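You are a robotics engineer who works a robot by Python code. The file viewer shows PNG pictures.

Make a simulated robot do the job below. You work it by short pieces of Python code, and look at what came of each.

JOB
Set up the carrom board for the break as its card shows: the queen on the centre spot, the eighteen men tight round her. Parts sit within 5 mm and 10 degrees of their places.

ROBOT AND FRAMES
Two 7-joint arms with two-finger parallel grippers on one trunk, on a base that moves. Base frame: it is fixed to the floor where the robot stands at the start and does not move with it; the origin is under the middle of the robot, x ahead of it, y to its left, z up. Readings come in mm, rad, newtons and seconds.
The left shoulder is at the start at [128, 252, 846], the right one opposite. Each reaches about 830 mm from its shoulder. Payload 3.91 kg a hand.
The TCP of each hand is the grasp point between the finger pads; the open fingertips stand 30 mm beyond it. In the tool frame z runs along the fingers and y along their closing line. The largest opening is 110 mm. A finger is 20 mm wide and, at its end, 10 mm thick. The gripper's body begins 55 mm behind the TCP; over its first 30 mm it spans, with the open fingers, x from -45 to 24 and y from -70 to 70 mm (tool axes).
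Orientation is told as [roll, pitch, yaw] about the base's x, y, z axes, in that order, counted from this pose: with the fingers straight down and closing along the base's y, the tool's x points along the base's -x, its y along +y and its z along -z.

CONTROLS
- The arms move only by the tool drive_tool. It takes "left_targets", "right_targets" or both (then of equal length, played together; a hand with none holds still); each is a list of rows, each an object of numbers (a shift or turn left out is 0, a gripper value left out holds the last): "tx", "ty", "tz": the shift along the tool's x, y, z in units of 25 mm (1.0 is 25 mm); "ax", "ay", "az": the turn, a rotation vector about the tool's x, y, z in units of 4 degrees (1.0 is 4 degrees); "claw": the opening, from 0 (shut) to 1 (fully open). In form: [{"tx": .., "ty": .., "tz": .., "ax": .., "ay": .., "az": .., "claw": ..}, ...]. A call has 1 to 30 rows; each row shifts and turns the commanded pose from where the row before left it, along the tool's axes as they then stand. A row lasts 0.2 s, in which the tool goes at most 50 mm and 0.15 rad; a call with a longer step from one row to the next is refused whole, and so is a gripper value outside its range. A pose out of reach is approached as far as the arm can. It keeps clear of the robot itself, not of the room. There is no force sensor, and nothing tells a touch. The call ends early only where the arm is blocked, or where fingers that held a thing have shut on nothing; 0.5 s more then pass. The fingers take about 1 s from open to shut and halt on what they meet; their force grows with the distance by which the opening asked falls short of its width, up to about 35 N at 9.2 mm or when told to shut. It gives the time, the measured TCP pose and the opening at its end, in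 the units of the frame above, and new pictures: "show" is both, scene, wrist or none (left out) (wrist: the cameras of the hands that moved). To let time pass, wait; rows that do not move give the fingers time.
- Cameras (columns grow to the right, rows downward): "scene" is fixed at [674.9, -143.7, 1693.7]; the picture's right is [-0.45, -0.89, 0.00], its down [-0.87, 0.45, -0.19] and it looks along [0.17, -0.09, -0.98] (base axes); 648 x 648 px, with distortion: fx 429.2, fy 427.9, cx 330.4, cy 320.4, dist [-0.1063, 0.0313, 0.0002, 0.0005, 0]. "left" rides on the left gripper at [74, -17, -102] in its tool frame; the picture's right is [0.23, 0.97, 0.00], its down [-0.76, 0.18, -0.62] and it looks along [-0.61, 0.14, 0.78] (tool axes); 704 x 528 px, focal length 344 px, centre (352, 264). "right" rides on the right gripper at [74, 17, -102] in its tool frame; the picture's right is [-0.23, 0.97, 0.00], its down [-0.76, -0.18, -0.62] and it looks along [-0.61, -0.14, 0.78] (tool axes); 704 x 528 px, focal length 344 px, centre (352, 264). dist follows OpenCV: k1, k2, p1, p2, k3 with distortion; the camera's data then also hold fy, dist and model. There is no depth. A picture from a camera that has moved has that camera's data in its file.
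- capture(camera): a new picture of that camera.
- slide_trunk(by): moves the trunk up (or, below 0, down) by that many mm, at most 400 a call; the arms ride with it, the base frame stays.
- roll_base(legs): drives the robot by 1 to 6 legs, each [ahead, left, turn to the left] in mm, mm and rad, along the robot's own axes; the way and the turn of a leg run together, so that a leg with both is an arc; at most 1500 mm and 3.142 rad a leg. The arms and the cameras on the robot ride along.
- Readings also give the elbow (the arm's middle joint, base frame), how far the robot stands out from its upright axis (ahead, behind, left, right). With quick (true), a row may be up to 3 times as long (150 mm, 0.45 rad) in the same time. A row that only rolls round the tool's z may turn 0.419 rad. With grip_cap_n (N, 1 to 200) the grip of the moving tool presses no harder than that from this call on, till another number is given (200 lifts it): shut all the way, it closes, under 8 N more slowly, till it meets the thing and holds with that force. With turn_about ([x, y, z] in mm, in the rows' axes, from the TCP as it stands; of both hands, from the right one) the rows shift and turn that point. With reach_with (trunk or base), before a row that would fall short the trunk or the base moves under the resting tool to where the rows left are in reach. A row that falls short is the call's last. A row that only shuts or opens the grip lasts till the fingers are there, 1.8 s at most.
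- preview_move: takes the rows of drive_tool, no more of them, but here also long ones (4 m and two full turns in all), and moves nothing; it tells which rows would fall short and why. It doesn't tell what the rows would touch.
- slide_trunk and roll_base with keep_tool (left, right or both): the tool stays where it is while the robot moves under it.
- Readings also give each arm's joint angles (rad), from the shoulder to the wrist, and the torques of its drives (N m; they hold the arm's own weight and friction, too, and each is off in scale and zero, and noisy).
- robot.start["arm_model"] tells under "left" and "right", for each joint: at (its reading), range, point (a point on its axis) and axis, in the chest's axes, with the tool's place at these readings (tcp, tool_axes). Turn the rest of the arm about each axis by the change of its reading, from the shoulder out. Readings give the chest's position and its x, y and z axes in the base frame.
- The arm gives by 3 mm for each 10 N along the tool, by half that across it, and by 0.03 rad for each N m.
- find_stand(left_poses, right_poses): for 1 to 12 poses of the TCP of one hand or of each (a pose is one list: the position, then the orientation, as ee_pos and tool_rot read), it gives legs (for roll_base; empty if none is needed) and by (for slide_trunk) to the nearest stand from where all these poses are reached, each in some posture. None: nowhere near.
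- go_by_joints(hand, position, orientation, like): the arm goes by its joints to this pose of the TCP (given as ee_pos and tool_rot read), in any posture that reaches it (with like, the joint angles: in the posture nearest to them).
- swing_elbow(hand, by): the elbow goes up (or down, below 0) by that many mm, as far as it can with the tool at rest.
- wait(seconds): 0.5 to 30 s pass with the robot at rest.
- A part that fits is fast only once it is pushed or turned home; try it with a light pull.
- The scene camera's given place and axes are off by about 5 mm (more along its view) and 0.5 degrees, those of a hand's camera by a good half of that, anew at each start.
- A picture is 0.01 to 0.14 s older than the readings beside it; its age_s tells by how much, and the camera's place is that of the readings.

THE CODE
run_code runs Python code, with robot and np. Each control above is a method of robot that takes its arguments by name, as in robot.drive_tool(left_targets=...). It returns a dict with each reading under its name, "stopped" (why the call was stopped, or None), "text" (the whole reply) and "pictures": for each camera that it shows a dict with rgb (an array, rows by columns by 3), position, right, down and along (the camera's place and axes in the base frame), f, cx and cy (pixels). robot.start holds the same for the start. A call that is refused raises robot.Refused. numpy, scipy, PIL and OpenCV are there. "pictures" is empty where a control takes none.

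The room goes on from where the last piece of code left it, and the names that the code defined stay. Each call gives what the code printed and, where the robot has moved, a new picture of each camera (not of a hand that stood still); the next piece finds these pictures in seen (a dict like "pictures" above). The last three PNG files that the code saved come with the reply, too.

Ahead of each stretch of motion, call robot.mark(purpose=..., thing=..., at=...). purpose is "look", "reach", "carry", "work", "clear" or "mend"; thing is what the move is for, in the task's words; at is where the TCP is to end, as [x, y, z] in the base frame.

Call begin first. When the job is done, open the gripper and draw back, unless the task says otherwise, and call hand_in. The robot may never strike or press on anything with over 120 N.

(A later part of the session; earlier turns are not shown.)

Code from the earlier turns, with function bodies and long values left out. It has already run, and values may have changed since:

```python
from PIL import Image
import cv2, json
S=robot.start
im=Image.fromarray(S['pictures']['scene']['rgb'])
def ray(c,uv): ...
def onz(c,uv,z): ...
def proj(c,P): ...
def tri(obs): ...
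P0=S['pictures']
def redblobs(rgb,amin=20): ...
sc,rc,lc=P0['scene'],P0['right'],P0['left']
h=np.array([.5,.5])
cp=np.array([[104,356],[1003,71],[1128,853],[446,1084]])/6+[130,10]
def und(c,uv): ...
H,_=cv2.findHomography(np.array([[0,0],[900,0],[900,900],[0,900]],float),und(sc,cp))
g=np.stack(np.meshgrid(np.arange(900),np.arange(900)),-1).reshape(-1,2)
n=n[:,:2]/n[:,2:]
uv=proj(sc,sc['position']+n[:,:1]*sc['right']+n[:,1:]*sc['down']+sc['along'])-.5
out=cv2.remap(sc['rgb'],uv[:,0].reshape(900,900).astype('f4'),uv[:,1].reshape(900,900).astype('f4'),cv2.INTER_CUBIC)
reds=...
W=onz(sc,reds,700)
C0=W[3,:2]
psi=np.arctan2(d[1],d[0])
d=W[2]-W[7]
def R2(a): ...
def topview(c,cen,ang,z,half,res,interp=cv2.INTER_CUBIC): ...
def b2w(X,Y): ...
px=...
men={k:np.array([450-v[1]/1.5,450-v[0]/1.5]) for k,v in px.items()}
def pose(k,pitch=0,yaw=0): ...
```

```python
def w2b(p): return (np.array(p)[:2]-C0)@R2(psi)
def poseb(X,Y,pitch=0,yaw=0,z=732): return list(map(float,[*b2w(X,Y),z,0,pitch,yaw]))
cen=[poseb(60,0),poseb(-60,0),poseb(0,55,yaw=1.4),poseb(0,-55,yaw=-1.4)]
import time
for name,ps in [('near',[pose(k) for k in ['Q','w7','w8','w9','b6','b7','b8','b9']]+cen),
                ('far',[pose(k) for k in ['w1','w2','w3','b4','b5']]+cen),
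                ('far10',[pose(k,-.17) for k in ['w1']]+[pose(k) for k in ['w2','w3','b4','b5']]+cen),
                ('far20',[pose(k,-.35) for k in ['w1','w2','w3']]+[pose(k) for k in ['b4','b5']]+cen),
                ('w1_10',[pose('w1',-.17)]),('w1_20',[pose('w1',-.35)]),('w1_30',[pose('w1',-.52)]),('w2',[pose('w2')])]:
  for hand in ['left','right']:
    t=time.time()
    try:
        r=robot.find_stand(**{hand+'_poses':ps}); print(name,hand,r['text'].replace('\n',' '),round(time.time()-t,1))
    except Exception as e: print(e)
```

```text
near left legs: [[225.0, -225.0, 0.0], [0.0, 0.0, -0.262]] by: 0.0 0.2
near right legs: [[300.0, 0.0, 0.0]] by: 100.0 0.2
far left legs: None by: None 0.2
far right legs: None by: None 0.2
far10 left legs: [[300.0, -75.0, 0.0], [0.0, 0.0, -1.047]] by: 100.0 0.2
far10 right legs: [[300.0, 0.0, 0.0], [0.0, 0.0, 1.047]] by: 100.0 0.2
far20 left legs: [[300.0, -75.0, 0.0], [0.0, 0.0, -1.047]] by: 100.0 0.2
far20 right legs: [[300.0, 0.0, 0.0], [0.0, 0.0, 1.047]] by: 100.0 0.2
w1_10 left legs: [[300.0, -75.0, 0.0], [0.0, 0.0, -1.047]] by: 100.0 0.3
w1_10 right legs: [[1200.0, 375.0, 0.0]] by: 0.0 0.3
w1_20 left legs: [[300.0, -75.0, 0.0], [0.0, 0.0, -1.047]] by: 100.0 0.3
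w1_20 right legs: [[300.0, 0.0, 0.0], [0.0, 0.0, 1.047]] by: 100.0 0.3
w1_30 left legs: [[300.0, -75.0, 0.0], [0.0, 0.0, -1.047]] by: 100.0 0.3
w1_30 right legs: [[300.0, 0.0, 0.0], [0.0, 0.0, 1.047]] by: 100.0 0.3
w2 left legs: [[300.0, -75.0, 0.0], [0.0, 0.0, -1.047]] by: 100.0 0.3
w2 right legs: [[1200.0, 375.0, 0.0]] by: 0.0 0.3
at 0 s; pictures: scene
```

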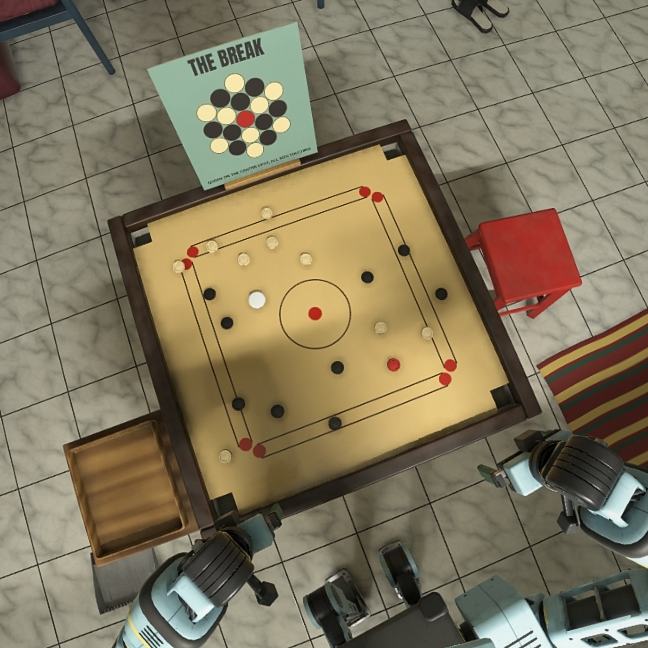

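```python
src='''
import numpy as np, cv2
from scipy.spatial.transform import Rotation as Rot
from scipy.optimize import least_squares
from scipy.ndimage import map_coordinates, gaussian_filter1d
R0=np.diag([-1.,1,-1])
def mkT(R,p):
    T=np.eye(4);T[:3,:3]=R;T[:3,3]=p;return T
def inv(T): return mkT(T[:3,:3].T,-T[:3,:3].T@T[:3,3])
def expT(v): return mkT(Rot.from_rotvec(v[3:6]).as_matrix(),v[:3])
def logT(T): return np.r_[T[:3,3],Rot.from_matrix(T[:3,:3]).as_rotvec()]
def app(T,P): return np.asarray(P,float)@T[:3,:3].T+T[:3,3]
def toolT(r,hand='left'): return mkT(Rot.from_euler('xyz',r[hand+'_tool_rot']).as_matrix()@R0,r[hand+'_ee_pos'])
def rpy(T): return Rot.from_matrix(T[:3,:3]@R0).as_euler('xyz')
def camT(c):
    M=np.c_[c['right'],c['down'],c['along']];u,s,vt=np.linalg.svd(M);return mkT(u@vt,c['position'])
def withT(c,T):
    d=dict(c);d['position']=T[:3,3];d['right']=T[:3,0];d['down']=T[:3,1];d['along']=T[:3,2];return d
def normxy(c,uv):
    uv=np.atleast_2d(np.array(uv,float))
    if 'dist' not in c: return (uv-[c['cx'],c['cy']])/c['f']
    K=np.array([[c['f'],0,c['cx']],[0,c.get('fy',c['f']),c['cy']],[0,0,1]])
    return cv2.undistortPointsIter(uv.reshape(-1,1,2),K,np.array(c['dist'],float),None,None,(3,100,1e-10)).reshape(-1,2)
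def samp(img,uv):
    sh=uv.shape[:-1];u=uv.reshape(-1,2)-.5
    if img.ndim==2: return map_coordinates(img,[u[:,1],u[:,0]],order=1,mode='nearest').reshape(sh)
    return np.stack([map_coordinates(img[...,k],[u[:,1],u[:,0]],order=1,mode='nearest') for k in range(3)],-1).reshape(*sh,3)
def hit(T,n,z=0):
    r=np.c_[n,np.ones(len(n))]@T[:3,:3].T
    return T[:2,3]+r[:,:2]*((z-T[2,3])/r[:,2])[:,None]
# pattern parameters: a1,a2,L,R,rspot,rred
def patpts(g,step=4):
    a1,a2,L,R,rs,rr=g;out=[]
    for ax in (0,1):
        for s in (1,-1):
            for k,a in enumerate((a1,a2)):
                for t in np.arange(-L+20,L-19,step):
                    p=[0,0];n=[0,0];p[ax]=s*a;p[1-ax]=t;n[ax]=s
                    out.append([*p,*n,0,ax,s,k])
    for t in np.arange(0,2*np.pi,step/R*.7): out.append([R*np.cos(t),R*np.sin(t),np.cos(t),np.sin(t),1,0,0,0])
    for t in np.arange(36)*np.pi/18: out.append([rs*np.cos(t),rs*np.sin(t),np.cos(t),np.sin(t),2,0,0,0])
    for ax in (0,1):
        for s in (1,-1):
            for k in (1,-1):
                p=[0,0];p[ax]=s*(a1+a2)/2;p[1-ax]=k*L
                for t in np.arange(24)*np.pi/12:
                    n=np.array([np.cos(t),np.sin(t)])
                    if abs(n[ax])<.8: out.append([*(p+rr*n),*n,3,ax,s,k])
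    return np.array(out,float)
def patres(g,p,m):
    a1,a2,L,R,rs,rr=g;ty=m[:,0];ax=m[:,1].astype(int);s=m[:,2];k=m[:,3];i=np.arange(len(p))
    u=p[i,ax];v=p[i,1-ax];rad=np.hypot(u,v)
    return np.where(ty==0,s*u-np.where(k==0,a1,a2),np.where(ty==1,rad-R,np.where(ty==2,rad-rs,np.hypot(u-s*(a1+a2)/2,v-k*L)-rr)))
def isboard(c):
    r,g,b=c[...,0],c[...,1],c[...,2]
    return (r>70)&(g>.72*r)&(g<.95*r)&(b<.72*r)&(b>.3*r)
def findpat(c,T,g,proj,win=6,step=4):
    """c picture, T camera pose in board frame"""
    cc=withT(c,T);M=patpts(g,step);P=np.c_[M[:,:2],np.zeros(len(M))]
    ok=(P-T[:3,3])@T[:3,2]>30;M=M[ok];P=P[ok]
    uv=proj(cc,P);H,W=c['rgb'].shape[:2]
    ok=(uv[:,0]>12)&(uv[:,0]<W-12)&(uv[:,1]>12)&(uv[:,1]<H-12);M=M[ok];P=P[ok];uv=uv[ok]
    if not len(M): return None
    N=np.c_[M[:,2:4],np.zeros(len(M))];Tn=np.c_[-M[:,3],M[:,2],np.zeros(len(M))]
    t=proj(cc,P+.1*Tn)-uv;t/=np.linalg.norm(t,axis=1,keepdims=True);n=np.c_[-t[:,1],t[:,0]]
    sc=((proj(cc,P+.1*N)-uv)*n).sum(1)*10;n*=np.sign(sc)[:,None];sc=abs(sc)
    img=c['rgb'].astype(float);res=[]
    ss=np.arange(-win-9,win+9.01,.25);A=samp(img,uv[:,None]+n[:,None]*ss[None,:,None]);inw=np.where(abs(ss)<=win)[0]
    for i in range(len(M)):
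        if sc[i]<.3: continue
        a=A[i];w=int(min(8.5,2.5+1.2*sc[i])*4)
        if M[i,4]<2:
            y=gaussian_filter1d(a[:,0]+a[:,1],3);d=np.minimum(y[inw-w],y[inw+w])-y[inw];j=inw[np.argmax(d)]
            l,r=a[j-w],a[j+w]
            if not(isboard(l) and isboard(r)) or abs(l[0]-r[0])>.12*l[0] or d.max()<.12*y[j-w]: continue
            y=a[j-w:j+w+1,0]+a[j-w:j+w+1,1];q=1-y/np.linspace(y[0],y[-1],len(y));q=np.clip(q-.25*q.max(),0,None)
            s=(q*ss[j-w:j+w+1]).sum()/q.sum()
        else:
            y=gaussian_filter1d(a[:,1],3,order=1);j=inw[np.argmax(y[inw])];w=11
            l,r=a[j-w],a[j+w]
            if not(l[0]>2*l[1] and l[0]>80 and isboard(r)): continue
            q=np.clip(y[j-w:j+w+1]-.3*y[j],0,None);s=(q*ss[j-w:j+w+1]).sum()/q.sum()
        res.append([*(uv[i]+s*n[i]),sc[i],*M[i,4:8]])
    if not res: return None
    res=np.array(res);return dict(uv=res[:,:2],n=normxy(c,res[:,:2]),sc=res[:,2],m=res[:,3:])
'''
open('lib1.py','w').write(src);exec(src)
G=np.array([236.6,268.6,228.,84,16,15])
def boardT(b): return mkT(Rot.from_euler('z',b[3]).as_matrix(),b[:3])
B=np.array([*C0,700,psi])
def fitpose(c,T,wins=(6,3),prior=(10,.02)):
    T0=T.copy();v=np.zeros(6)
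    for w in wins:
        o=findpat(c,T,G,proj,w)
        f=lambda v:np.r_[patres(G,hit(T0@expT(v),o['n']),o['m'])*o['sc']/.3,v[:3]/prior[0],v[3:]/prior[1]]
        s=least_squares(f,v,loss='soft_l1',x_scale=[1,1,1,.003,.003,.003]);v=s.x;T=T0@expT(v)
    return T,o,s.fun[:-6]*.3
Ts,o,r=fitpose(sc,inv(boardT(B))@camT(sc),(4,3));print(len(r),r.std(),logT(inv(camT(sc))@boardT(B)@Ts))
for ty in range(4): print(ty,(r/o['sc'])[o['m'][:,0]==ty].mean())
B1=B+[0,-13,0,0]
for c,nm in((lc,'l'),(rc,'r')):
    T,o,r=fitpose(c,inv(boardT(B1))@camT(c),(10,8,4,3));print(len(r),r.std(),np.median(abs(r)),logT(camT(c)@inv(T)))
    v=cv2.resize(c['rgb'],None,fx=2,fy=2)
    for u in o['uv']: cv2.circle(v,tuple((u*2).astype(int)),2,(0,0,255),-1)
    Image.fromarray(v).save(f'fit{nm}.png')
```

```text
1096 0.226785506138754 [-1.00798372e+01  2.46738602e+00  7.69825175e-01  2.52472977e-03
  9.97992322e-03 -1.49612835e-03]
0 0.07444913259886743
1 -0.5673134921085458
2 -0.058171054831374205
3 -0.6496142382967811
165 0.21525693609163185 0.07253292164568065 [ 8.73286418e+02 -2.19131565e+02  7.03456583e+02 -2.76297951e-03
 -1.52868838e-02 -1.14195333e-01]
287 0.21768231279208783 0.1515738622679382 [ 8.77313454e+02 -2.22637329e+02  7.06412672e+02  3.15681081e-03
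 -6.64379168e-03 -1.16225257e-01]
at 0 s; pictures: fitl.png, fitr.png
```

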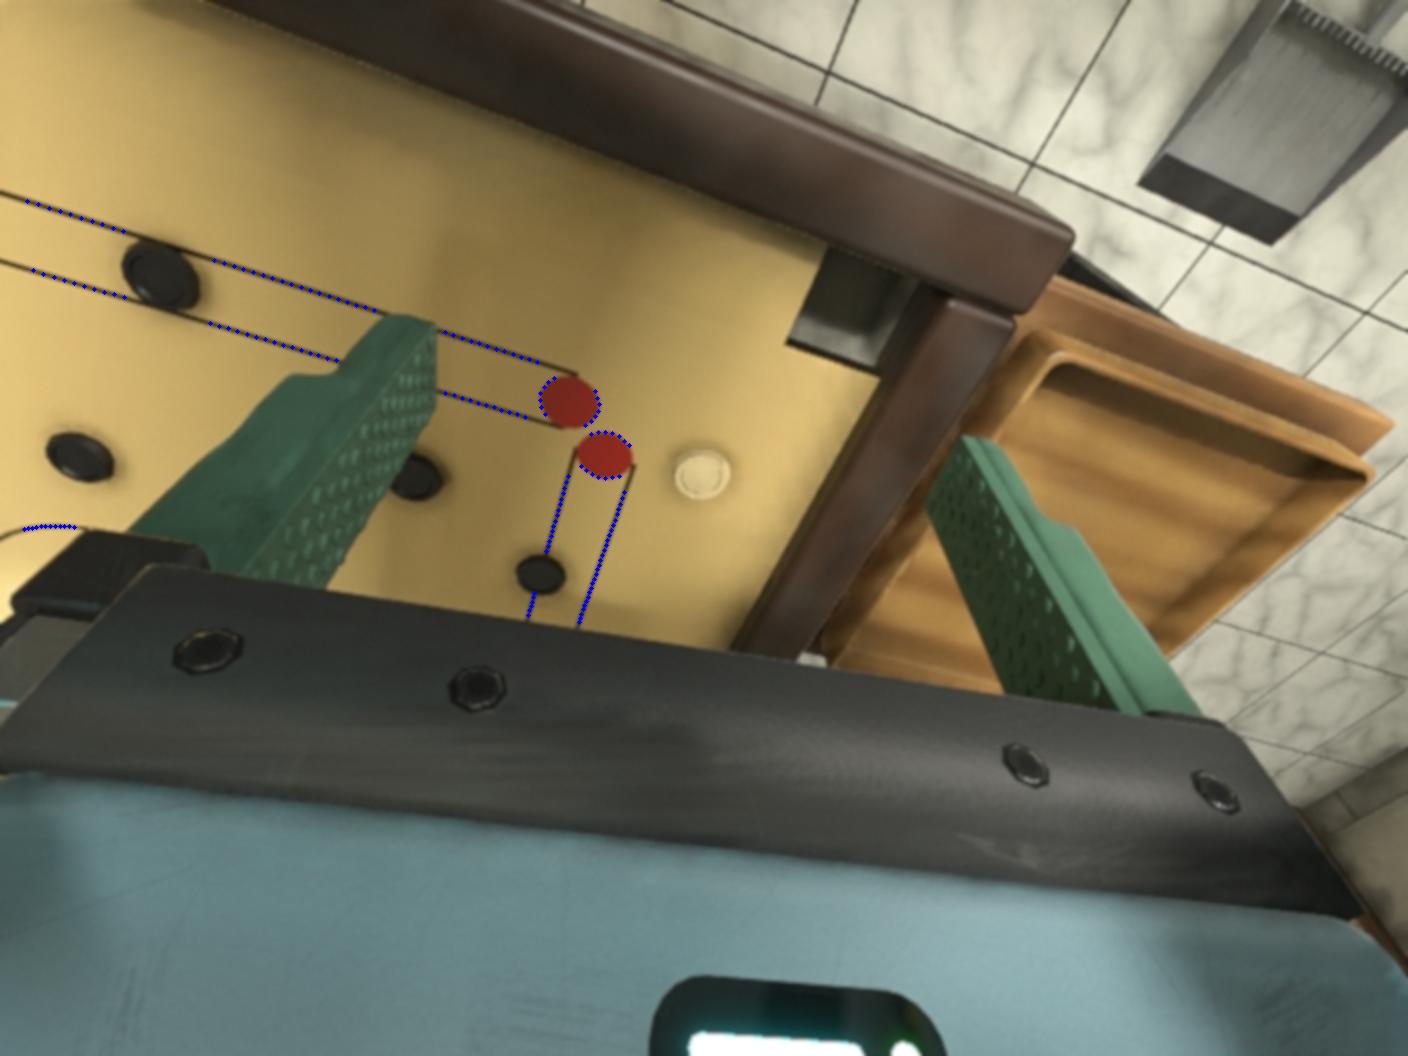

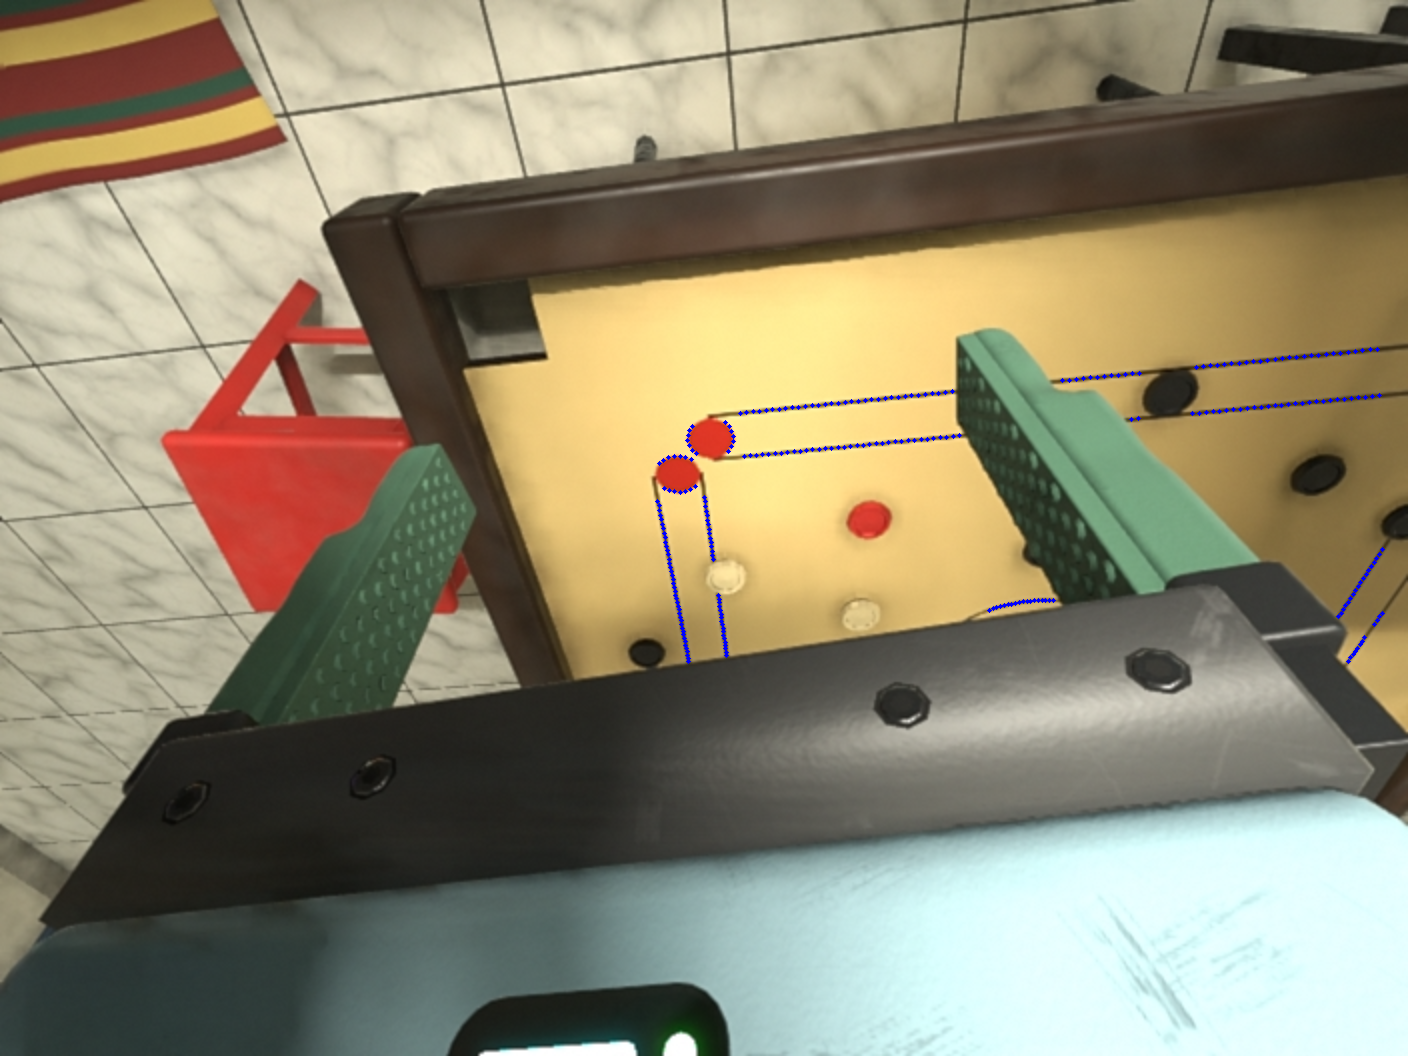

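```python
np.set_printoptions(suppress=True,precision=3,linewidth=160)
HE0={hd:inv(toolT(S,hd))@camT(P0[hd]) for hd in('left','right')}
print(HE0['left'])
HE={k:v.copy() for k,v in HE0.items()}; SC0=camT(sc); SCT=SC0.copy()
views=[dict(cam='scene',o=findpat(sc,Ts,G,proj,3))]
for hd in('left','right'):
    T,o,r=fitpose(P0[hd],inv(boardT(B1))@camT(P0[hd]),(10,8,4,3)); views.append(dict(cam=hd,o=o,Tt=toolT(S,hd),pic=P0[hd]))
B=B1.copy()
from scipy.sparse import lil_matrix
extra=[]
def bundle(sp=.5,sr=.0025,pr=True):
    global B,G,SCT,COV
    wv=[v for v in views if v['cam']!='scene']
    x0=np.r_[B,G,logT(inv(HE0['left'])@HE['left']),logT(inv(HE0['right'])@HE['right']),logT(inv(SC0)@SCT),np.concatenate([v.get('d',np.zeros(6)) for v in wv])]
    def f(x):
        Bi=inv(boardT(x[:4]));g=x[4:10];he={'left':HE0['left']@expT(x[10:16]),'right':HE0['right']@expT(x[16:22])}
        out=[x[10:13]/2.5,x[13:16]/.005,x[16:19]/2.5,x[19:22]/.005,x[22:25]/[5,5,8],x[25:28]/.009];i=28
        for v in views:
            o=v['o']
            if v['cam']=='scene': T=Bi@SC0@expT(x[22:28])
            else:
                d=x[i:i+6];i+=6;T=Bi@v['Tt']@expT(d)@he[v['cam']];out+=[d[:3]/sp,d[3:]/sr]
            r=patres(g,hit(T,o['n']),o['m'])*o['sc']/np.where(o['m'][:,0]<2,.3,.5)
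            out.append(r/(1+r*r/2)**.25)
        for e in extra: out.append(e(x,he))
        return np.concatenate(out)
    s=least_squares(f,x0,x_scale='jac',max_nfev=25);x=s.x
    B=x[:4].copy();G=x[4:10].copy();HE['left']=HE0['left']@expT(x[10:16]);HE['right']=HE0['right']@expT(x[16:22]);SCT=SC0@expT(x[22:28])
    for i,v in enumerate(wv): v['d']=x[28+6*i:34+6*i]
    COV=np.linalg.inv(s.jac.T@s.jac);sd=np.sqrt(np.diag(COV))
    if pr:
        print('B',B,sd[:4]);print('G',G,sd[4:10]);print('HEl',x[10:13],x[13:16]*1000,sd[10:13],sd[13:16]*1000);print('HEr',x[16:22],'SC',x[22:28])
        for v in wv: print(v['cam'],len(v['o']['n']),v['d'][:3],v['d'][3:]*1000)
bundle()
robot.mark(purpose='reach',thing='the queen',at=[686,-326,736])
r=robot.slide_trunk(by=100);print(r['text'])
```

```text
[[   0.227   -0.76    -0.609   76.307]
 [   0.974    0.179    0.14   -16.296]
 [   0.003   -0.625    0.781 -102.104]
 [   0.       0.       0.       1.   ]]
B [ 872.562 -218.606  703.837   -0.112] [3.196 2.21  3.112 0.003]
G [236.832 268.398 227.84   83.415  15.938  14.461] [1.527 1.732 1.464 0.541 0.225 0.12 ]
HEl [-2.305  1.713  0.911] [1.646 4.373 0.654] [2.149 1.851 1.918] [2.66  3.05  3.076]
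HEr [ 1.749 -2.373 -1.157  0.003  0.001 -0.004] SC [ 2.206 -0.087 -2.323  0.003  0.011  0.001]
left 165 [-0.095 -0.072 -0.014] [-1.016  0.891 -0.731]
right 287 [0.084 0.092 0.023] [ 0.604  0.495 -0.849]
time_s: 1.7
left_ee_pos: [545.6, 80.6, 1007.7]
left_tool_rot: [0.002, 0.004, -0.002]
left_width: 109.8
left_joint angles: [2.538, 0.29, -1.26, 1.346, 1.791, -2.012, 1.15]
left_joint torques: [19.23, 0.86, 7.33, -1.27, 0.15, 0.05, -0.02]
left_elbow: [405.8, 319.9, 1061.9]
right_ee_pos: [451.0, -391.7, 1073.8]
right_tool_rot: [0.0, 0.003, -0.001]
right_width: 109.8
right_joint angles: [0.456, 2.299, 0.588, 1.6, 2.309, -1.787, 0.412]
right_joint torques: [10.22, 9.74, 6.89, -4.54, -0.02, -0.02, -0.06]
right_elbow: [172.3, -489.0, 1178.2]
trunk travel left (down, up): [-215.0, 300.0]
robot x, y, heading: [0.1, 0.3, -0.003]
stands out: [596.0, 323.0, 396.0, 568.0]
chest position: [83.0, 0.1, 968.4]
chest axes: [[0.7863, 0.0001, -0.6178], [0.0, 1.0, 0.0001], [0.6178, -0.0001, 0.7863]]
at 2 s; pictures: scene, right, left
```

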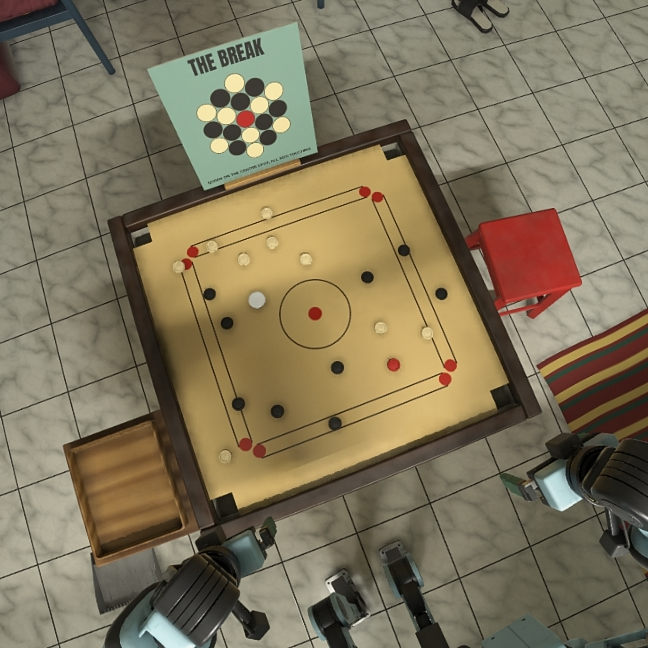

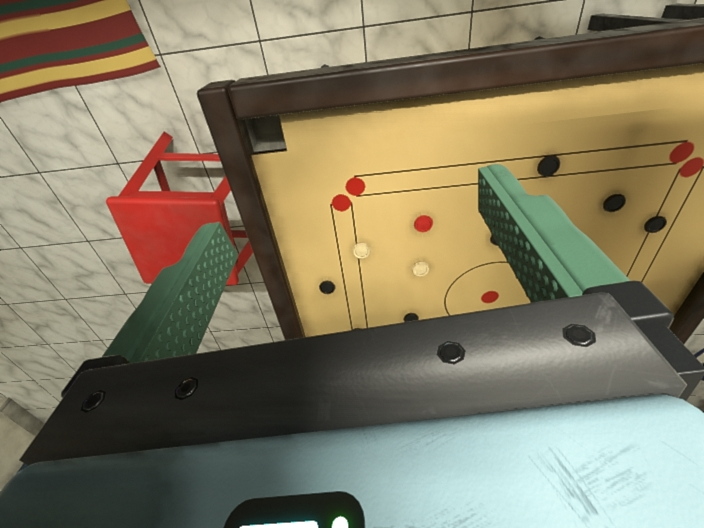

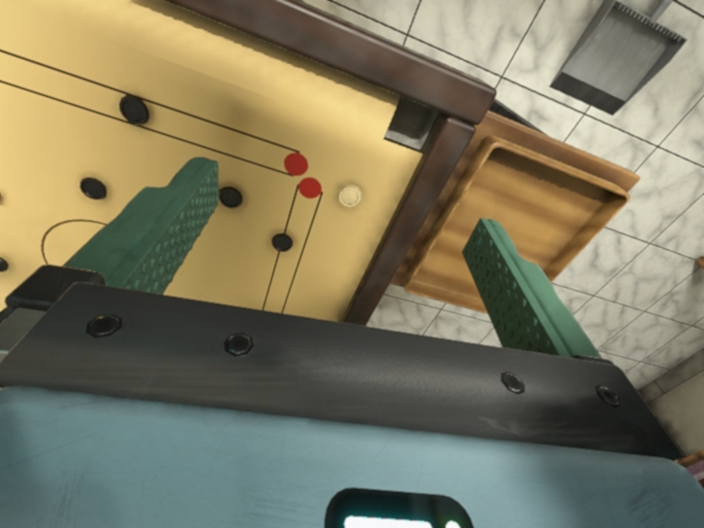

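```python
last=r
def addview(pic,rd,hd='left',wins=(8,4,3)):
    Tt=toolT(rd,hd);T,o,res=fitpose(pic,inv(boardT(B))@Tt@HE[hd],wins,prior=(3,.008))
    views.append(dict(cam=hd,o=o,Tt=Tt,pic=pic));print('view',hd,len(res),round(np.median(abs(res)),3))
for hd in('left','right'):
    print(logT(inv(HE0[hd])@inv(toolT(r,hd))@camT(seen[hd])))
    addview(seen[hd],r,hd)
bundle()
AM=S['arm_model']['left'];AX=np.array(AM['axis']);PT=np.array(AM['point']);Q0=np.array(AM['at']);LIM=np.array(AM['range'])
AX/=np.linalg.norm(AX,axis=1,keepdims=True)
TOOL0=mkT(np.array(AM['tool_axes']).T,AM['tcp'])
def fk(q):
    T=np.eye(4);ps=[];ax=[]
    for i in range(7):
        ps.append(T[:3,:3]@PT[i]+T[:3,3]);ax.append(T[:3,:3]@AX[i])
        R=cv2.Rodrigues(AX[i]*(q[i]-Q0[i]))[0];T=T@mkT(R,PT[i]-R@PT[i])
    return T@TOOL0,np.array(ps),np.array(ax)
def chestT(r): return mkT(np.array(r['chest axes']).T,r['chest position'])
def baseT(x): return mkT(Rot.from_euler('z',x[2]).as_matrix(),[x[0],x[1],0])
T,ps,_=fk(r['left_joint angles']);print(logT(inv(toolT(r))@chestT(r)@T));print(app(chestT(r),ps))
CH=inv(baseT(r['robot x, y, heading']))@chestT(r)
def ik(Tc,Tw,q,it=60,m=.05):
    Tg=inv(Tc)@Tw;q=np.array(q,float)
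    for _ in range(it):
        T,ps,ax=fk(q);e=np.r_[(Tg[:3,3]-T[:3,3])/300,cv2.Rodrigues(Tg[:3,:3]@T[:3,:3].T)[0].ravel()]
        if np.linalg.norm(e)<3e-4: break
        J=np.r_[np.cross(ax,T[:3,3]-ps).T/300,ax.T];w=np.ones(7)
        for k in range(2):
            Jw=J*w;dq=w*(Jw.T@np.linalg.solve(Jw@Jw.T+1e-3*np.eye(6),e))
            w[((q<=LIM[:,0]+m+1e-6)&(dq<0))|((q>=LIM[:,1]-m-1e-6)&(dq>0))]=0
        q=np.clip(q+dq*min(1,.4/max(abs(dq).max(),1e-9)),LIM[:,0]+m,LIM[:,1]-m)
    return q,np.linalg.norm(e)*300
def PB(X,Y,Z,yaw,pitch=0): # tool pose in board frame; position of the fingertip centre; degrees
    R=Rot.from_euler('xyz',[0,pitch,yaw],degrees=True).as_matrix()@R0
    return mkT(R,np.array([X,Y,Z])-30*R[:,2])
C0=B[:2].copy();psi=B[3]
for st in [(270,-260,-.26),(270,-330,-.11),(260,-260,-.45)]:
    Tc=baseT(st)@CH;print(st,'base_b',w2b(st),'shoulder_b',w2b(app(Tc,PT[1])))
    q,e=ik(Tc,boardT(B)@PB(0,0,2,0),r['left_joint angles']);qc=q
    for k in ['Q','w7','w8','w9','b2','b3','b4','b5','b6','b7','b8','b9']:
        q,e=ik(Tc,boardT(B)@PB(*men[k],2,0),qc);print('  ',k,round(e,1),q.round(2),app(Tc,fk(q)[1][3]).round())
    print('  c',qc)
```

```text
[-1.812  2.174  0.93   0.002  0.001 -0.001]
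view left 310 0.022
[-1.484  0.565 -0.516  0.001  0.    -0.004]
view right 530 0.068
B [ 873.067 -218.549  702.916   -0.113] [2.657 2.162 2.802 0.003]
G [237.466 269.11  228.412  83.653  15.851  14.475] [1.166 1.324 1.119 0.413 0.157 0.093]
HEl [-2.384  1.642  2.064] [3.567 7.561 1.777] [1.991 1.802 1.838] [1.97  2.559 2.783]
HEr [ 1.411 -2.301 -2.203  0.005  0.    -0.005] SC [ 1.808 -0.239 -4.042  0.003  0.011  0.002]
left 165 [ 0.385  0.261 -0.458] [ 0.582 -2.204  0.671]
right 287 [-0.041  0.344  0.187] [ 0.537 -1.341  0.176]
left 310 [-0.505 -0.328  0.485] [-2.274  3.74  -1.684]
right 530 [ 0.151 -0.261 -0.199] [ 0.031  2.556 -1.072]
[-1.07  -0.127 -1.076  0.003 -0.001  0.   ]
[[  98.726  182.102  956.062]
 [  98.726  252.102  956.069]
 [ 190.131  280.687  984.472]
 [ 408.351  319.874 1061.944]
 [ 470.249  253.131 1109.671]
 [ 547.36    80.735 1198.793]
 [ 547.139   80.584 1143.773]]
(270, -260, -0.26) base_b [-594.542 -109.215] shoulder_b [-460.812  125.834]
   Q 0.0 [ 2.05  0.39 -1.48  2.06  1.43 -1.67  1.81] [758. -27. 899.]
   w7 0.0 [ 2.07  0.37 -1.46  1.75  1.43 -1.64  1.51] [760. -31. 907.]
   w8 0.0 [ 2.07  0.09 -1.48  1.63  1.41 -1.65  1.68] [ 748. -127.  905.]
   w9 0.1 [ 1.94  1.93 -1.46  2.4   1.51 -1.38  0.62] [429. 291. 986.]
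   b2 0.0 [ 2.07  0.98 -1.42  1.44  1.48 -1.58  0.6 ] [697. 157. 926.]
   b3 0.0 [ 2.12  0.18 -1.46  1.14  1.42 -1.6   1.09] [757. -95. 919.]
   b4 23.3 [ 2.18 -0.35 -1.48  0.12  1.45 -1.53  0.69] [ 685. -256.  940.]
   b5 0.0 [ 2.11 -0.18 -1.48  1.04  1.41 -1.61  1.35] [ 717. -208.  919.]
   b6 0.0 [ 2.04  0.79 -1.45  2.18  1.44 -1.64  1.53] [728. 102. 909.]
   b7 0.0 [ 1.98  1.51 -1.41  2.2   1.5  -1.5   0.83] [562. 265. 948.]
   b8 0.0 [ 1.98  1.39 -1.42  2.43  1.46 -1.54  1.18] [596. 248. 938.]
   b9 39.9 [ 2.02  0.92 -1.49  2.46  1.49 -1.63  1.68] [705. 142. 911.]
  c [ 2.078  0.659 -1.44   1.65   1.448 -1.614  1.125]
(270, -330, -0.11) base_b [-586.645 -178.768] shoulder_b [-489.543   73.626]
   Q 0.0 [ 2.04  0.41 -1.47  2.1   1.42 -1.68  1.67] [716. -20. 897.]
   w7 0.0 [ 2.07  0.36 -1.46  1.76  1.43 -1.65  1.38] [721. -36. 906.]
   w8 0.0 [ 2.07  0.09 -1.49  1.71  1.41 -1.66  1.59] [ 723. -125.  902.]
   w9 0.0 [ 1.95  1.77 -1.43  2.2   1.53 -1.43  0.43] [397. 244. 970.]
   b2 0.1 [ 2.09  0.81 -1.42  1.22  1.46 -1.58  0.4 ] [666. 103. 925.]
   b3 0.0 [ 2.12  0.13 -1.46  1.11  1.42 -1.6   0.97] [ 726. -113.  919.]
   b4 11.2 [ 2.18 -0.35 -1.57  0.39  1.53 -1.51  0.73] [ 680. -264.  939.]
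   b5 0.0 [ 2.1  -0.17 -1.48  1.15  1.4  -1.62  1.31] [ 704. -211.  915.]
   b6 0.0 [ 2.04  0.78 -1.44  2.14  1.44 -1.64  1.34] [669.  95. 908.]
   b7 0.0 [ 2.    1.38 -1.4   2.02  1.5  -1.53  0.63] [519. 220. 939.]
   b8 0.0 [ 1.99  1.34 -1.41  2.29  1.48 -1.55  0.94] [532. 214. 935.]
   b9 26.7 [ 2.01  1.02 -1.47  2.46  1.48 -1.62  1.43] [617. 156. 915.]
  c [ 2.083  0.587 -1.439  1.567  1.442 -1.616  0.963]
(260, -260, -0.45) base_b [-604.478 -110.343] shoulder_b [-428.764   95.22 ]
   Q 0.0 [ 2.02  0.65 -1.45  2.23  1.43 -1.67  1.9 ] [785. -35. 899.]
   w7 0.0 [ 2.05  0.66 -1.43  1.94  1.44 -1.64  1.6 ] [785. -31. 907.]
   w8 0.0 [ 2.05  0.36 -1.46  1.83  1.42 -1.66  1.79] [ 782. -133.  901.]
   w9 0.1 [ 1.91  2.27 -1.54  2.41  1.54 -1.26  0.48] [ 412.  250. 1019.]
   b2 0.0 [ 2.01  1.3  -1.38  1.57  1.51 -1.54  0.6 ] [697. 157. 936.]
   b3 0.0 [ 2.09  0.52 -1.42  1.4   1.43 -1.62  1.2 ] [789. -81. 915.]
   b4 0.0 [ 2.13  0.1  -1.44  0.79  1.41 -1.59  1.02] [ 759. -217.  925.]
   b5 0.0 [ 2.09  0.14 -1.45  1.33  1.41 -1.63  1.51] [ 764. -202.  911.]
   b6 0.0 [ 2.    1.09 -1.41  2.33  1.45 -1.61  1.56] [738. 102. 918.]
   b7 0.0 [ 1.93  1.85 -1.43  2.26  1.54 -1.4   0.76] [547. 246. 979.]
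   b8 12.6 [ 1.94  1.73 -1.43  2.46  1.5  -1.44  1.07] [583. 234. 967.]
   b9 73.4 [ 1.99  1.21 -1.47  2.46  1.54 -1.59  1.59] [716. 133. 923.]
  c [ 2.039  0.974 -1.405  1.821  1.464 -1.599  1.171]
at 2 s; pictures: none, as the robot has not moved
```

```python
for i in range(2):
    r=robot.capture(camera='left');print(r['text'] if i==0 else (r.get('left_ee_pos'),r.get('left_tool_rot'),r.get('time_s')));print(r.keys())
    c=r['pictures']['left'];print(c['position'],seen['left']['position'],c['age_s'])
    if 'left_ee_pos' in r: print(logT(inv(HE0['left'])@inv(toolT(r))@camT(c)))
```

```text
taken
dict_keys(['stopped', 'text', 'taken', 'pictures'])
[ 472.3   63.  1110.7] [ 472.3   63.  1110.7] 0.143
(None, None, None)
dict_keys(['stopped', 'text', 'taken', 'pictures'])
[ 472.3   63.  1110.7] [ 472.3   63.  1110.7] 0.143
at 2 s; pictures: none, as the robot has not moved
```

```python
Rl=Rot.from_matrix([HE0['left'][:3,:3],(inv(toolT(last))@camT(seen['left']))[:3,:3]]).mean().as_matrix()
Rr=Rot.from_matrix([HE0['right'][:3,:3],(inv(toolT(last,'right'))@camT(seen['right']))[:3,:3]]).mean().as_matrix()
HE0={'left':mkT(Rl,[74,-17,-102]),'right':mkT(Rr,[74,17,-102])}
bundle()
def zoom(rgb,box,z,pts=None,gam=1):
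    a=np.array(Image.fromarray(rgb).crop(box).resize(((box[2]-box[0])*z,(box[3]-box[1])*z),Image.BICUBIC))
    a=(255*(a/255)**gam).astype(np.uint8)
    for col,P in (pts or []):
        for u in P: cv2.circle(a,tuple(np.round((np.array(u)-box[:2])*z-.5).astype(int).tolist()),2,col,-1)
    return a
avg=np.mean([robot.capture(camera='left')['pictures']['left']['rgb'] for i in range(4)],0).round().astype(np.uint8)
ct=withT(c,HE['left'])
pp=[[x,s*54.9,z] for s in(1,-1) for x in(10,-10) for z in(30,25,20,10,0,-10,-20)]+[[10,s*64.9,30] for s in(1,-1)]
uv=proj(ct,pp)
a=np.hstack([zoom(avg,(150,140,240,250),8,[((255,0,0),uv)],.7),zoom(avg,(450,200,540,310),8,[((255,0,0),uv)],.7)])
Image.fromarray(a).save('tips.png')
a=np.hstack([zoom(lc['rgb'],(150,140,240,250),8,None,.7),zoom(lc['rgb'],(450,200,540,310),8,None,.7)])
Image.fromarray(a).save('tips0.png')
uv=proj(withT(c,HE['right']),pp)
a=np.hstack([zoom(rc['rgb'],(164,200,254,310),8,[((255,0,0),uv)],.7),zoom(rc['rgb'],(464,140,554,250),8,[((255,0,0),uv)],.7)])
Image.fromarray(a).save('tipsr.png')
```

```text
B [ 874.469 -220.082  702.153   -0.113] [2.658 2.163 2.803 0.003]
G [237.877 269.576 228.81   83.801  15.879  14.501] [1.167 1.325 1.119 0.413 0.157 0.093]
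HEl [-2.336  0.454  1.074] [2.745 7.2   2.021] [1.991 1.802 1.839] [1.969 2.557 2.784]
HEr [ 2.334 -1.593 -1.41   0.005  0.    -0.003] SC [ 2.558 -1.929 -4.683  0.003  0.011  0.002]
left 165 [ 0.425  0.251 -0.424] [ 0.554 -2.289  0.73 ]
right 287 [-0.074  0.374  0.236] [ 0.489 -1.301  0.405]
left 310 [-0.484 -0.33   0.449] [-2.291  3.467 -1.633]
right 530 [ 0.134 -0.265 -0.24 ] [-0.071  2.437 -0.872]
at 2 s; pictures: tips.png, tips0.png, tipsr.png
```

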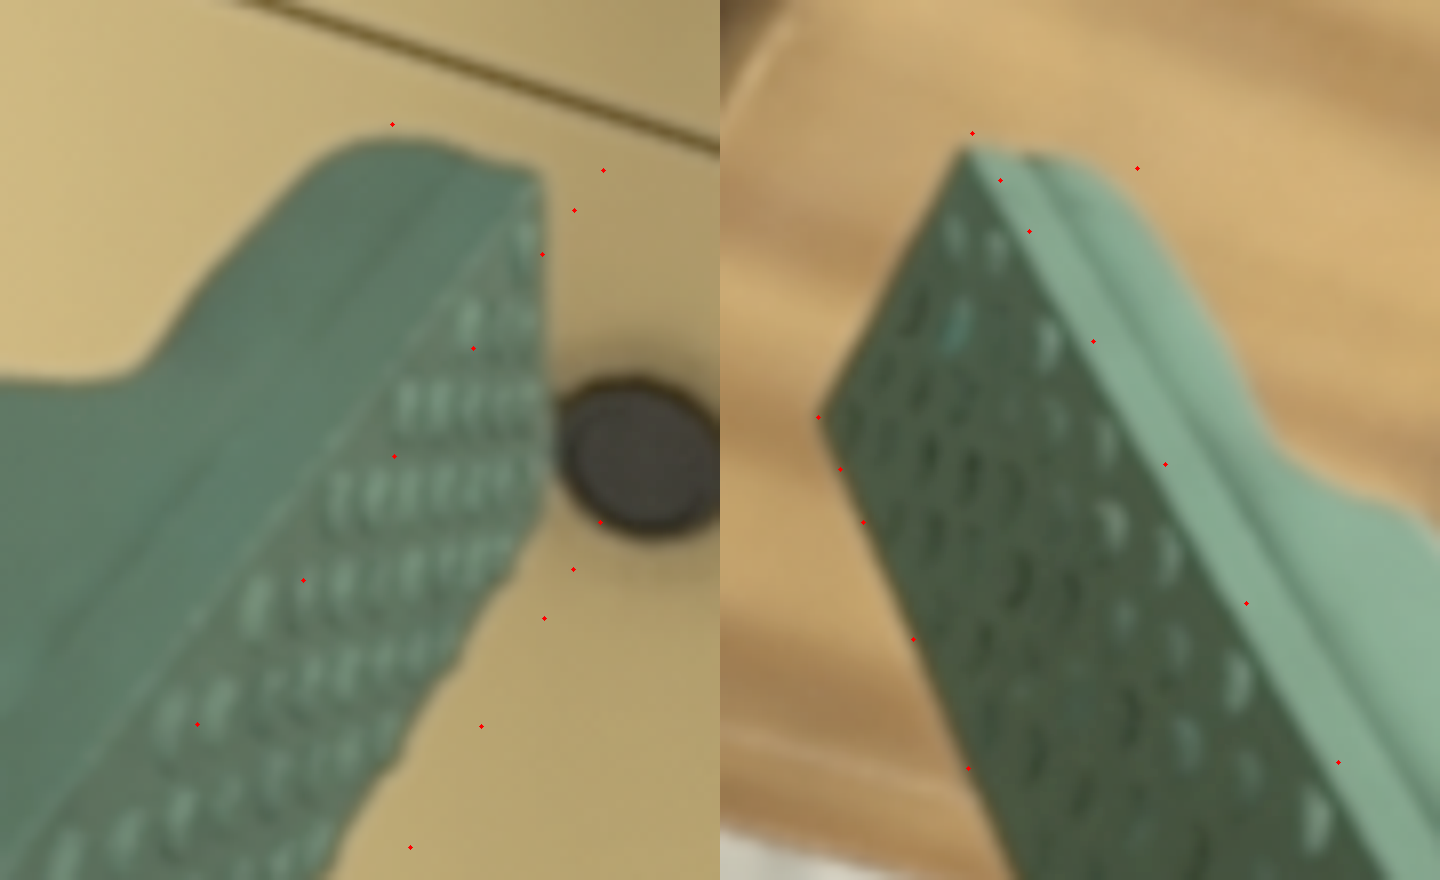

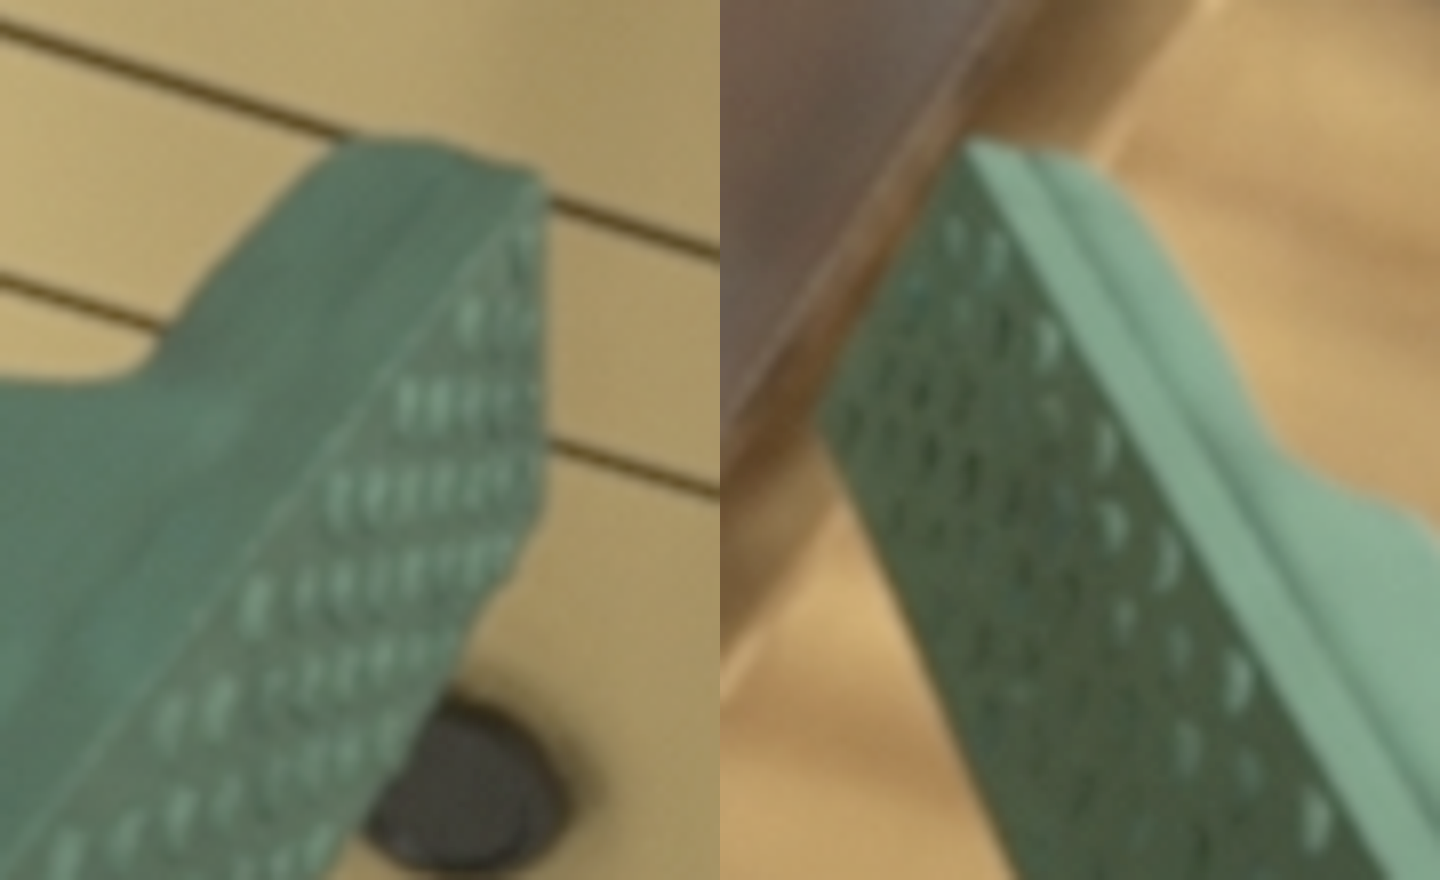

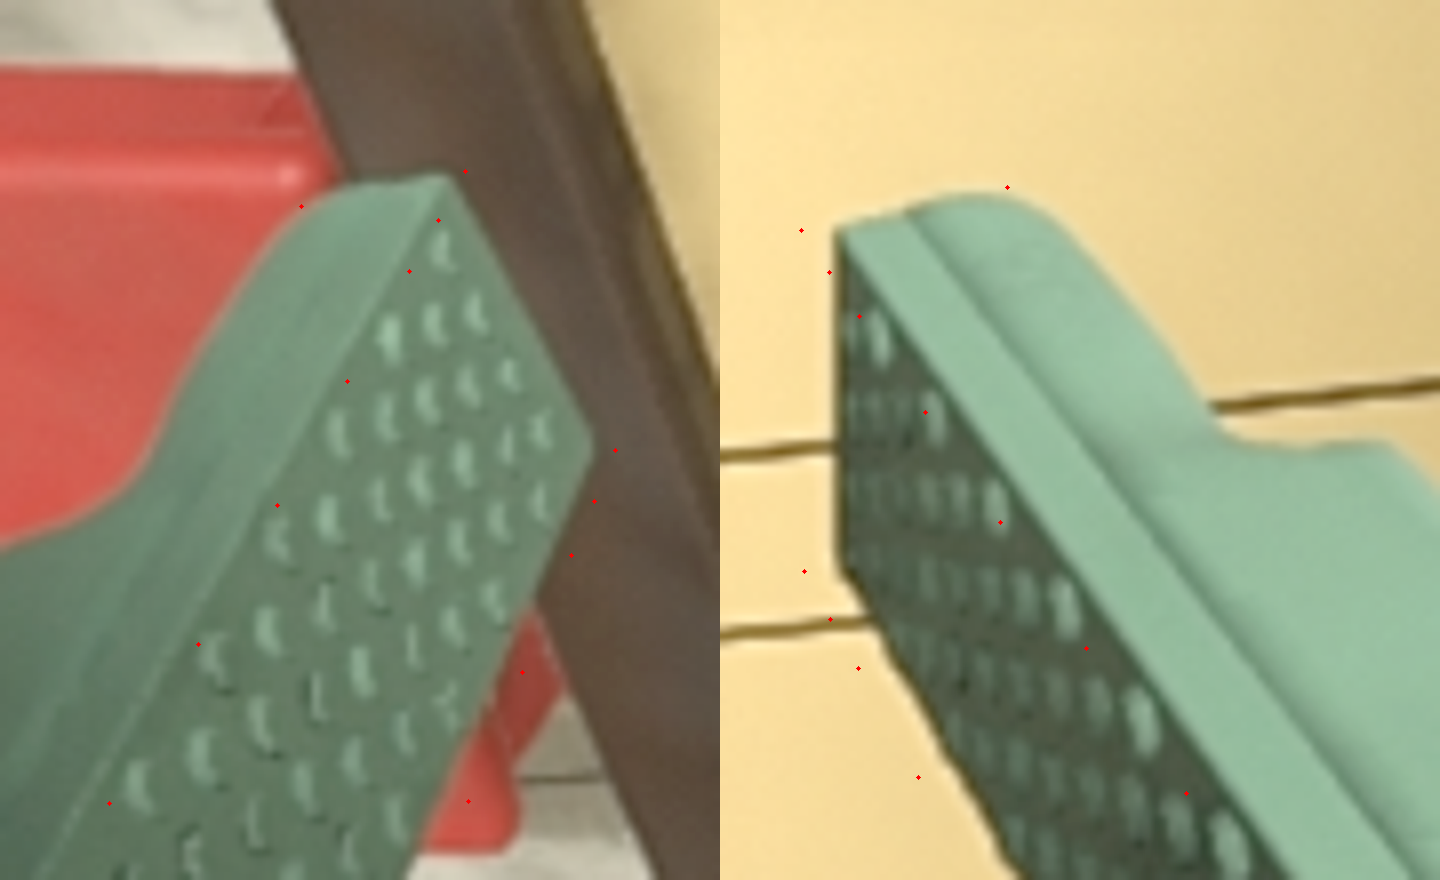

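```python
FP=np.array([.5,9.8,29.8])
fobs=[('left',109.8,1,-1,(217.9,161.5)),('left',109.8,-1,-1,(218.1,203.75)),('left',109.8,1,1,(480.4,217.4)),('left',109.8,-1,1,(461.9,252.25)),
      ('right',109.8,1,-1,(219.9,221.5)),('right',109.8,-1,-1,(238.25,255.6)),('right',109.8,1,1,(478.5,168.9)),('right',109.8,-1,1,(478.75,210.6))]
CW={k:lc[k] for k in('f','cx','cy')}
def bundle(sp=.5,sr=.0025,pr=True):
    global B,G,SCT,COV,FP
    wv=[v for v in views if v['cam']!='scene']
    x0=np.r_[B,G,logT(inv(HE0['left'])@HE['left']),logT(inv(HE0['right'])@HE['right']),logT(inv(SC0)@SCT),FP,np.concatenate([v.get('d',np.zeros(6)) for v in wv])]
    def fres(x,he): return np.concatenate([proj(withT(CW,he[hd]),[sx*x[29],sy*(w/2+x[28]),x[30]])[0]-uv for hd,w,sx,sy,uv in fobs])
    def f(x,ids=False):
        Bi=inv(boardT(x[:4]));g=x[4:10];he={'left':HE0['left']@expT(x[10:16]),'right':HE0['right']@expT(x[16:22])}
        out=[np.r_[x[10:13]/2.5,x[13:16]/.005,x[16:19]/2.5,x[19:22]/.005,x[22:25]/[5,5,8],x[25:28]/.009,(x[28:31]-[.5,9.8,29.8])/[.7,.4,.3],fres(x,he)/.5]];i=31;idl=[-1]
        for v in views:
            o=v['o']
            if v['cam']=='scene': T=Bi@SC0@expT(x[22:28]);pre=[];idl.append(-1)
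            else:
                d=x[i:i+6];idl.append(i);i+=6;T=Bi@v['Tt']@expT(d)@he[v['cam']];pre=np.r_[d[:3]/sp,d[3:]/sr]
            r=patres(g,hit(T,o['n']),o['m'])*o['sc']/np.where(o['m'][:,0]<2,.3,.5)
            out.append(np.r_[pre,r/(1+r*r/2)**.25])
        if ids: return np.concatenate([np.full(len(a),k) for a,k in zip(out,idl)])
        return np.concatenate(out)
    ids=f(x0,True);rows=np.where(ids>=0)[0]
    def jac(x):
        f0=f(x);J=np.zeros((len(f0),len(x)))
        for k in range(31):
            y=x.copy();y[k]+=1e-6;J[:,k]=(f(y)-f0)*1e6
        for k in range(6):
            y=x.copy();y[31+k::6]+=1e-6;J[rows,ids[rows]+k]=((f(y)-f0)*1e6)[rows]
        return J
    s=least_squares(f,x0,jac,x_scale='jac',max_nfev=20);x=s.x
    B=x[:4].copy();G=x[4:10].copy();HE['left']=HE0['left']@expT(x[10:16]);HE['right']=HE0['right']@expT(x[16:22]);SCT=SC0@expT(x[22:28]);FP=x[28:31].copy()
    for i,v in enumerate(wv): v['d']=x[31+6*i:37+6*i]
    COV=np.linalg.inv(s.jac.T@s.jac);sd=np.sqrt(np.diag(COV))
    print('B',B,sd[:4]);print('G',G,sd[4]);print('HEl',HE['left'][:3,3],x[13:16]*1000,sd[10:13],sd[13:16]*1000,'FP',FP,sd[28:31])
    if pr:
        print('fres',fres(x,HE).round(1))
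        for v in wv: print(v['cam'],len(v['o']['n']),v['d'][:3].round(2),(v['d'][3:]*1000).round(1))
bundle()
robot.mark(purpose='reach',thing='the queen',at=[684,-327,734])
last=robot.roll_base(legs=[[190,-255,-.26]]);print(last['text'])
```

```text
B [ 876.716 -218.973  699.961   -0.111] [1.199 0.478 1.566 0.001]
G [238.813 270.641 229.708  84.138  15.942  14.561] 0.38721347489374747
HEl [  72.335  -17.542 -100.955] [2.921 8.242 1.742] [0.336 0.4   1.245] [1.919 1.884 1.356] FP [ 1.03   9.657 29.786] [0.462 0.113 0.297]
fres [ 0.  -0.4  0.   0.2  0.1  0.4 -0.1 -0.   0.1  0.4  0.1  0.1  0.1 -0.2 -0.3 -0.3]
left 165 [ 0.46  0.21 -0.28] [ 1.1 -2.  -0.3]
right 287 [-0.09  0.45  0.28] [-0.2 -1.2  1.5]
left 310 [-0.51 -0.38  0.47] [-1.7  3.3 -2.7]
right 530 [ 0.16 -0.26 -0.44] [-0.9  2.2  0.2]
time_s: 4.7
left_ee_pos: [699.8, -339.7, 1008.2]
left_tool_rot: [-0.002, 0.001, -0.262]
left_width: 109.8
left_joint angles: [2.539, 0.291, -1.26, 1.346, 1.791, -2.012, 1.15]
left_joint torques: [18.16, 0.63, 7.31, -1.18, 0.09, 0.09, -0.02]
left_elbow: [625.4, -74.8, 1064.6]
right_ee_pos: [486.2, -772.3, 1075.3]
right_tool_rot: [0.0, 0.0, -0.26]
right_width: 109.8
right_joint angles: [0.456, 2.3, 0.59, 1.597, 2.309, -1.787, 0.41]
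right_joint torques: [9.87, 10.78, 6.54, -4.68, -0.1, -0.05, -0.1]
right_elbow: [190.9, -792.0, 1179.8]
trunk travel left (down, up): [-215.0, 299.0]
robot x, y, heading: [150.2, -274.8, -0.265]
stands out: [595.0, 323.0, 396.0, 568.0]
chest position: [230.3, -297.8, 969.3]
chest axes: [[0.76, -0.2033, -0.6173], [0.2581, 0.9661, -0.0004], [0.5965, -0.1591, 0.7867]]
at 5 s; pictures: scene, right, left
```

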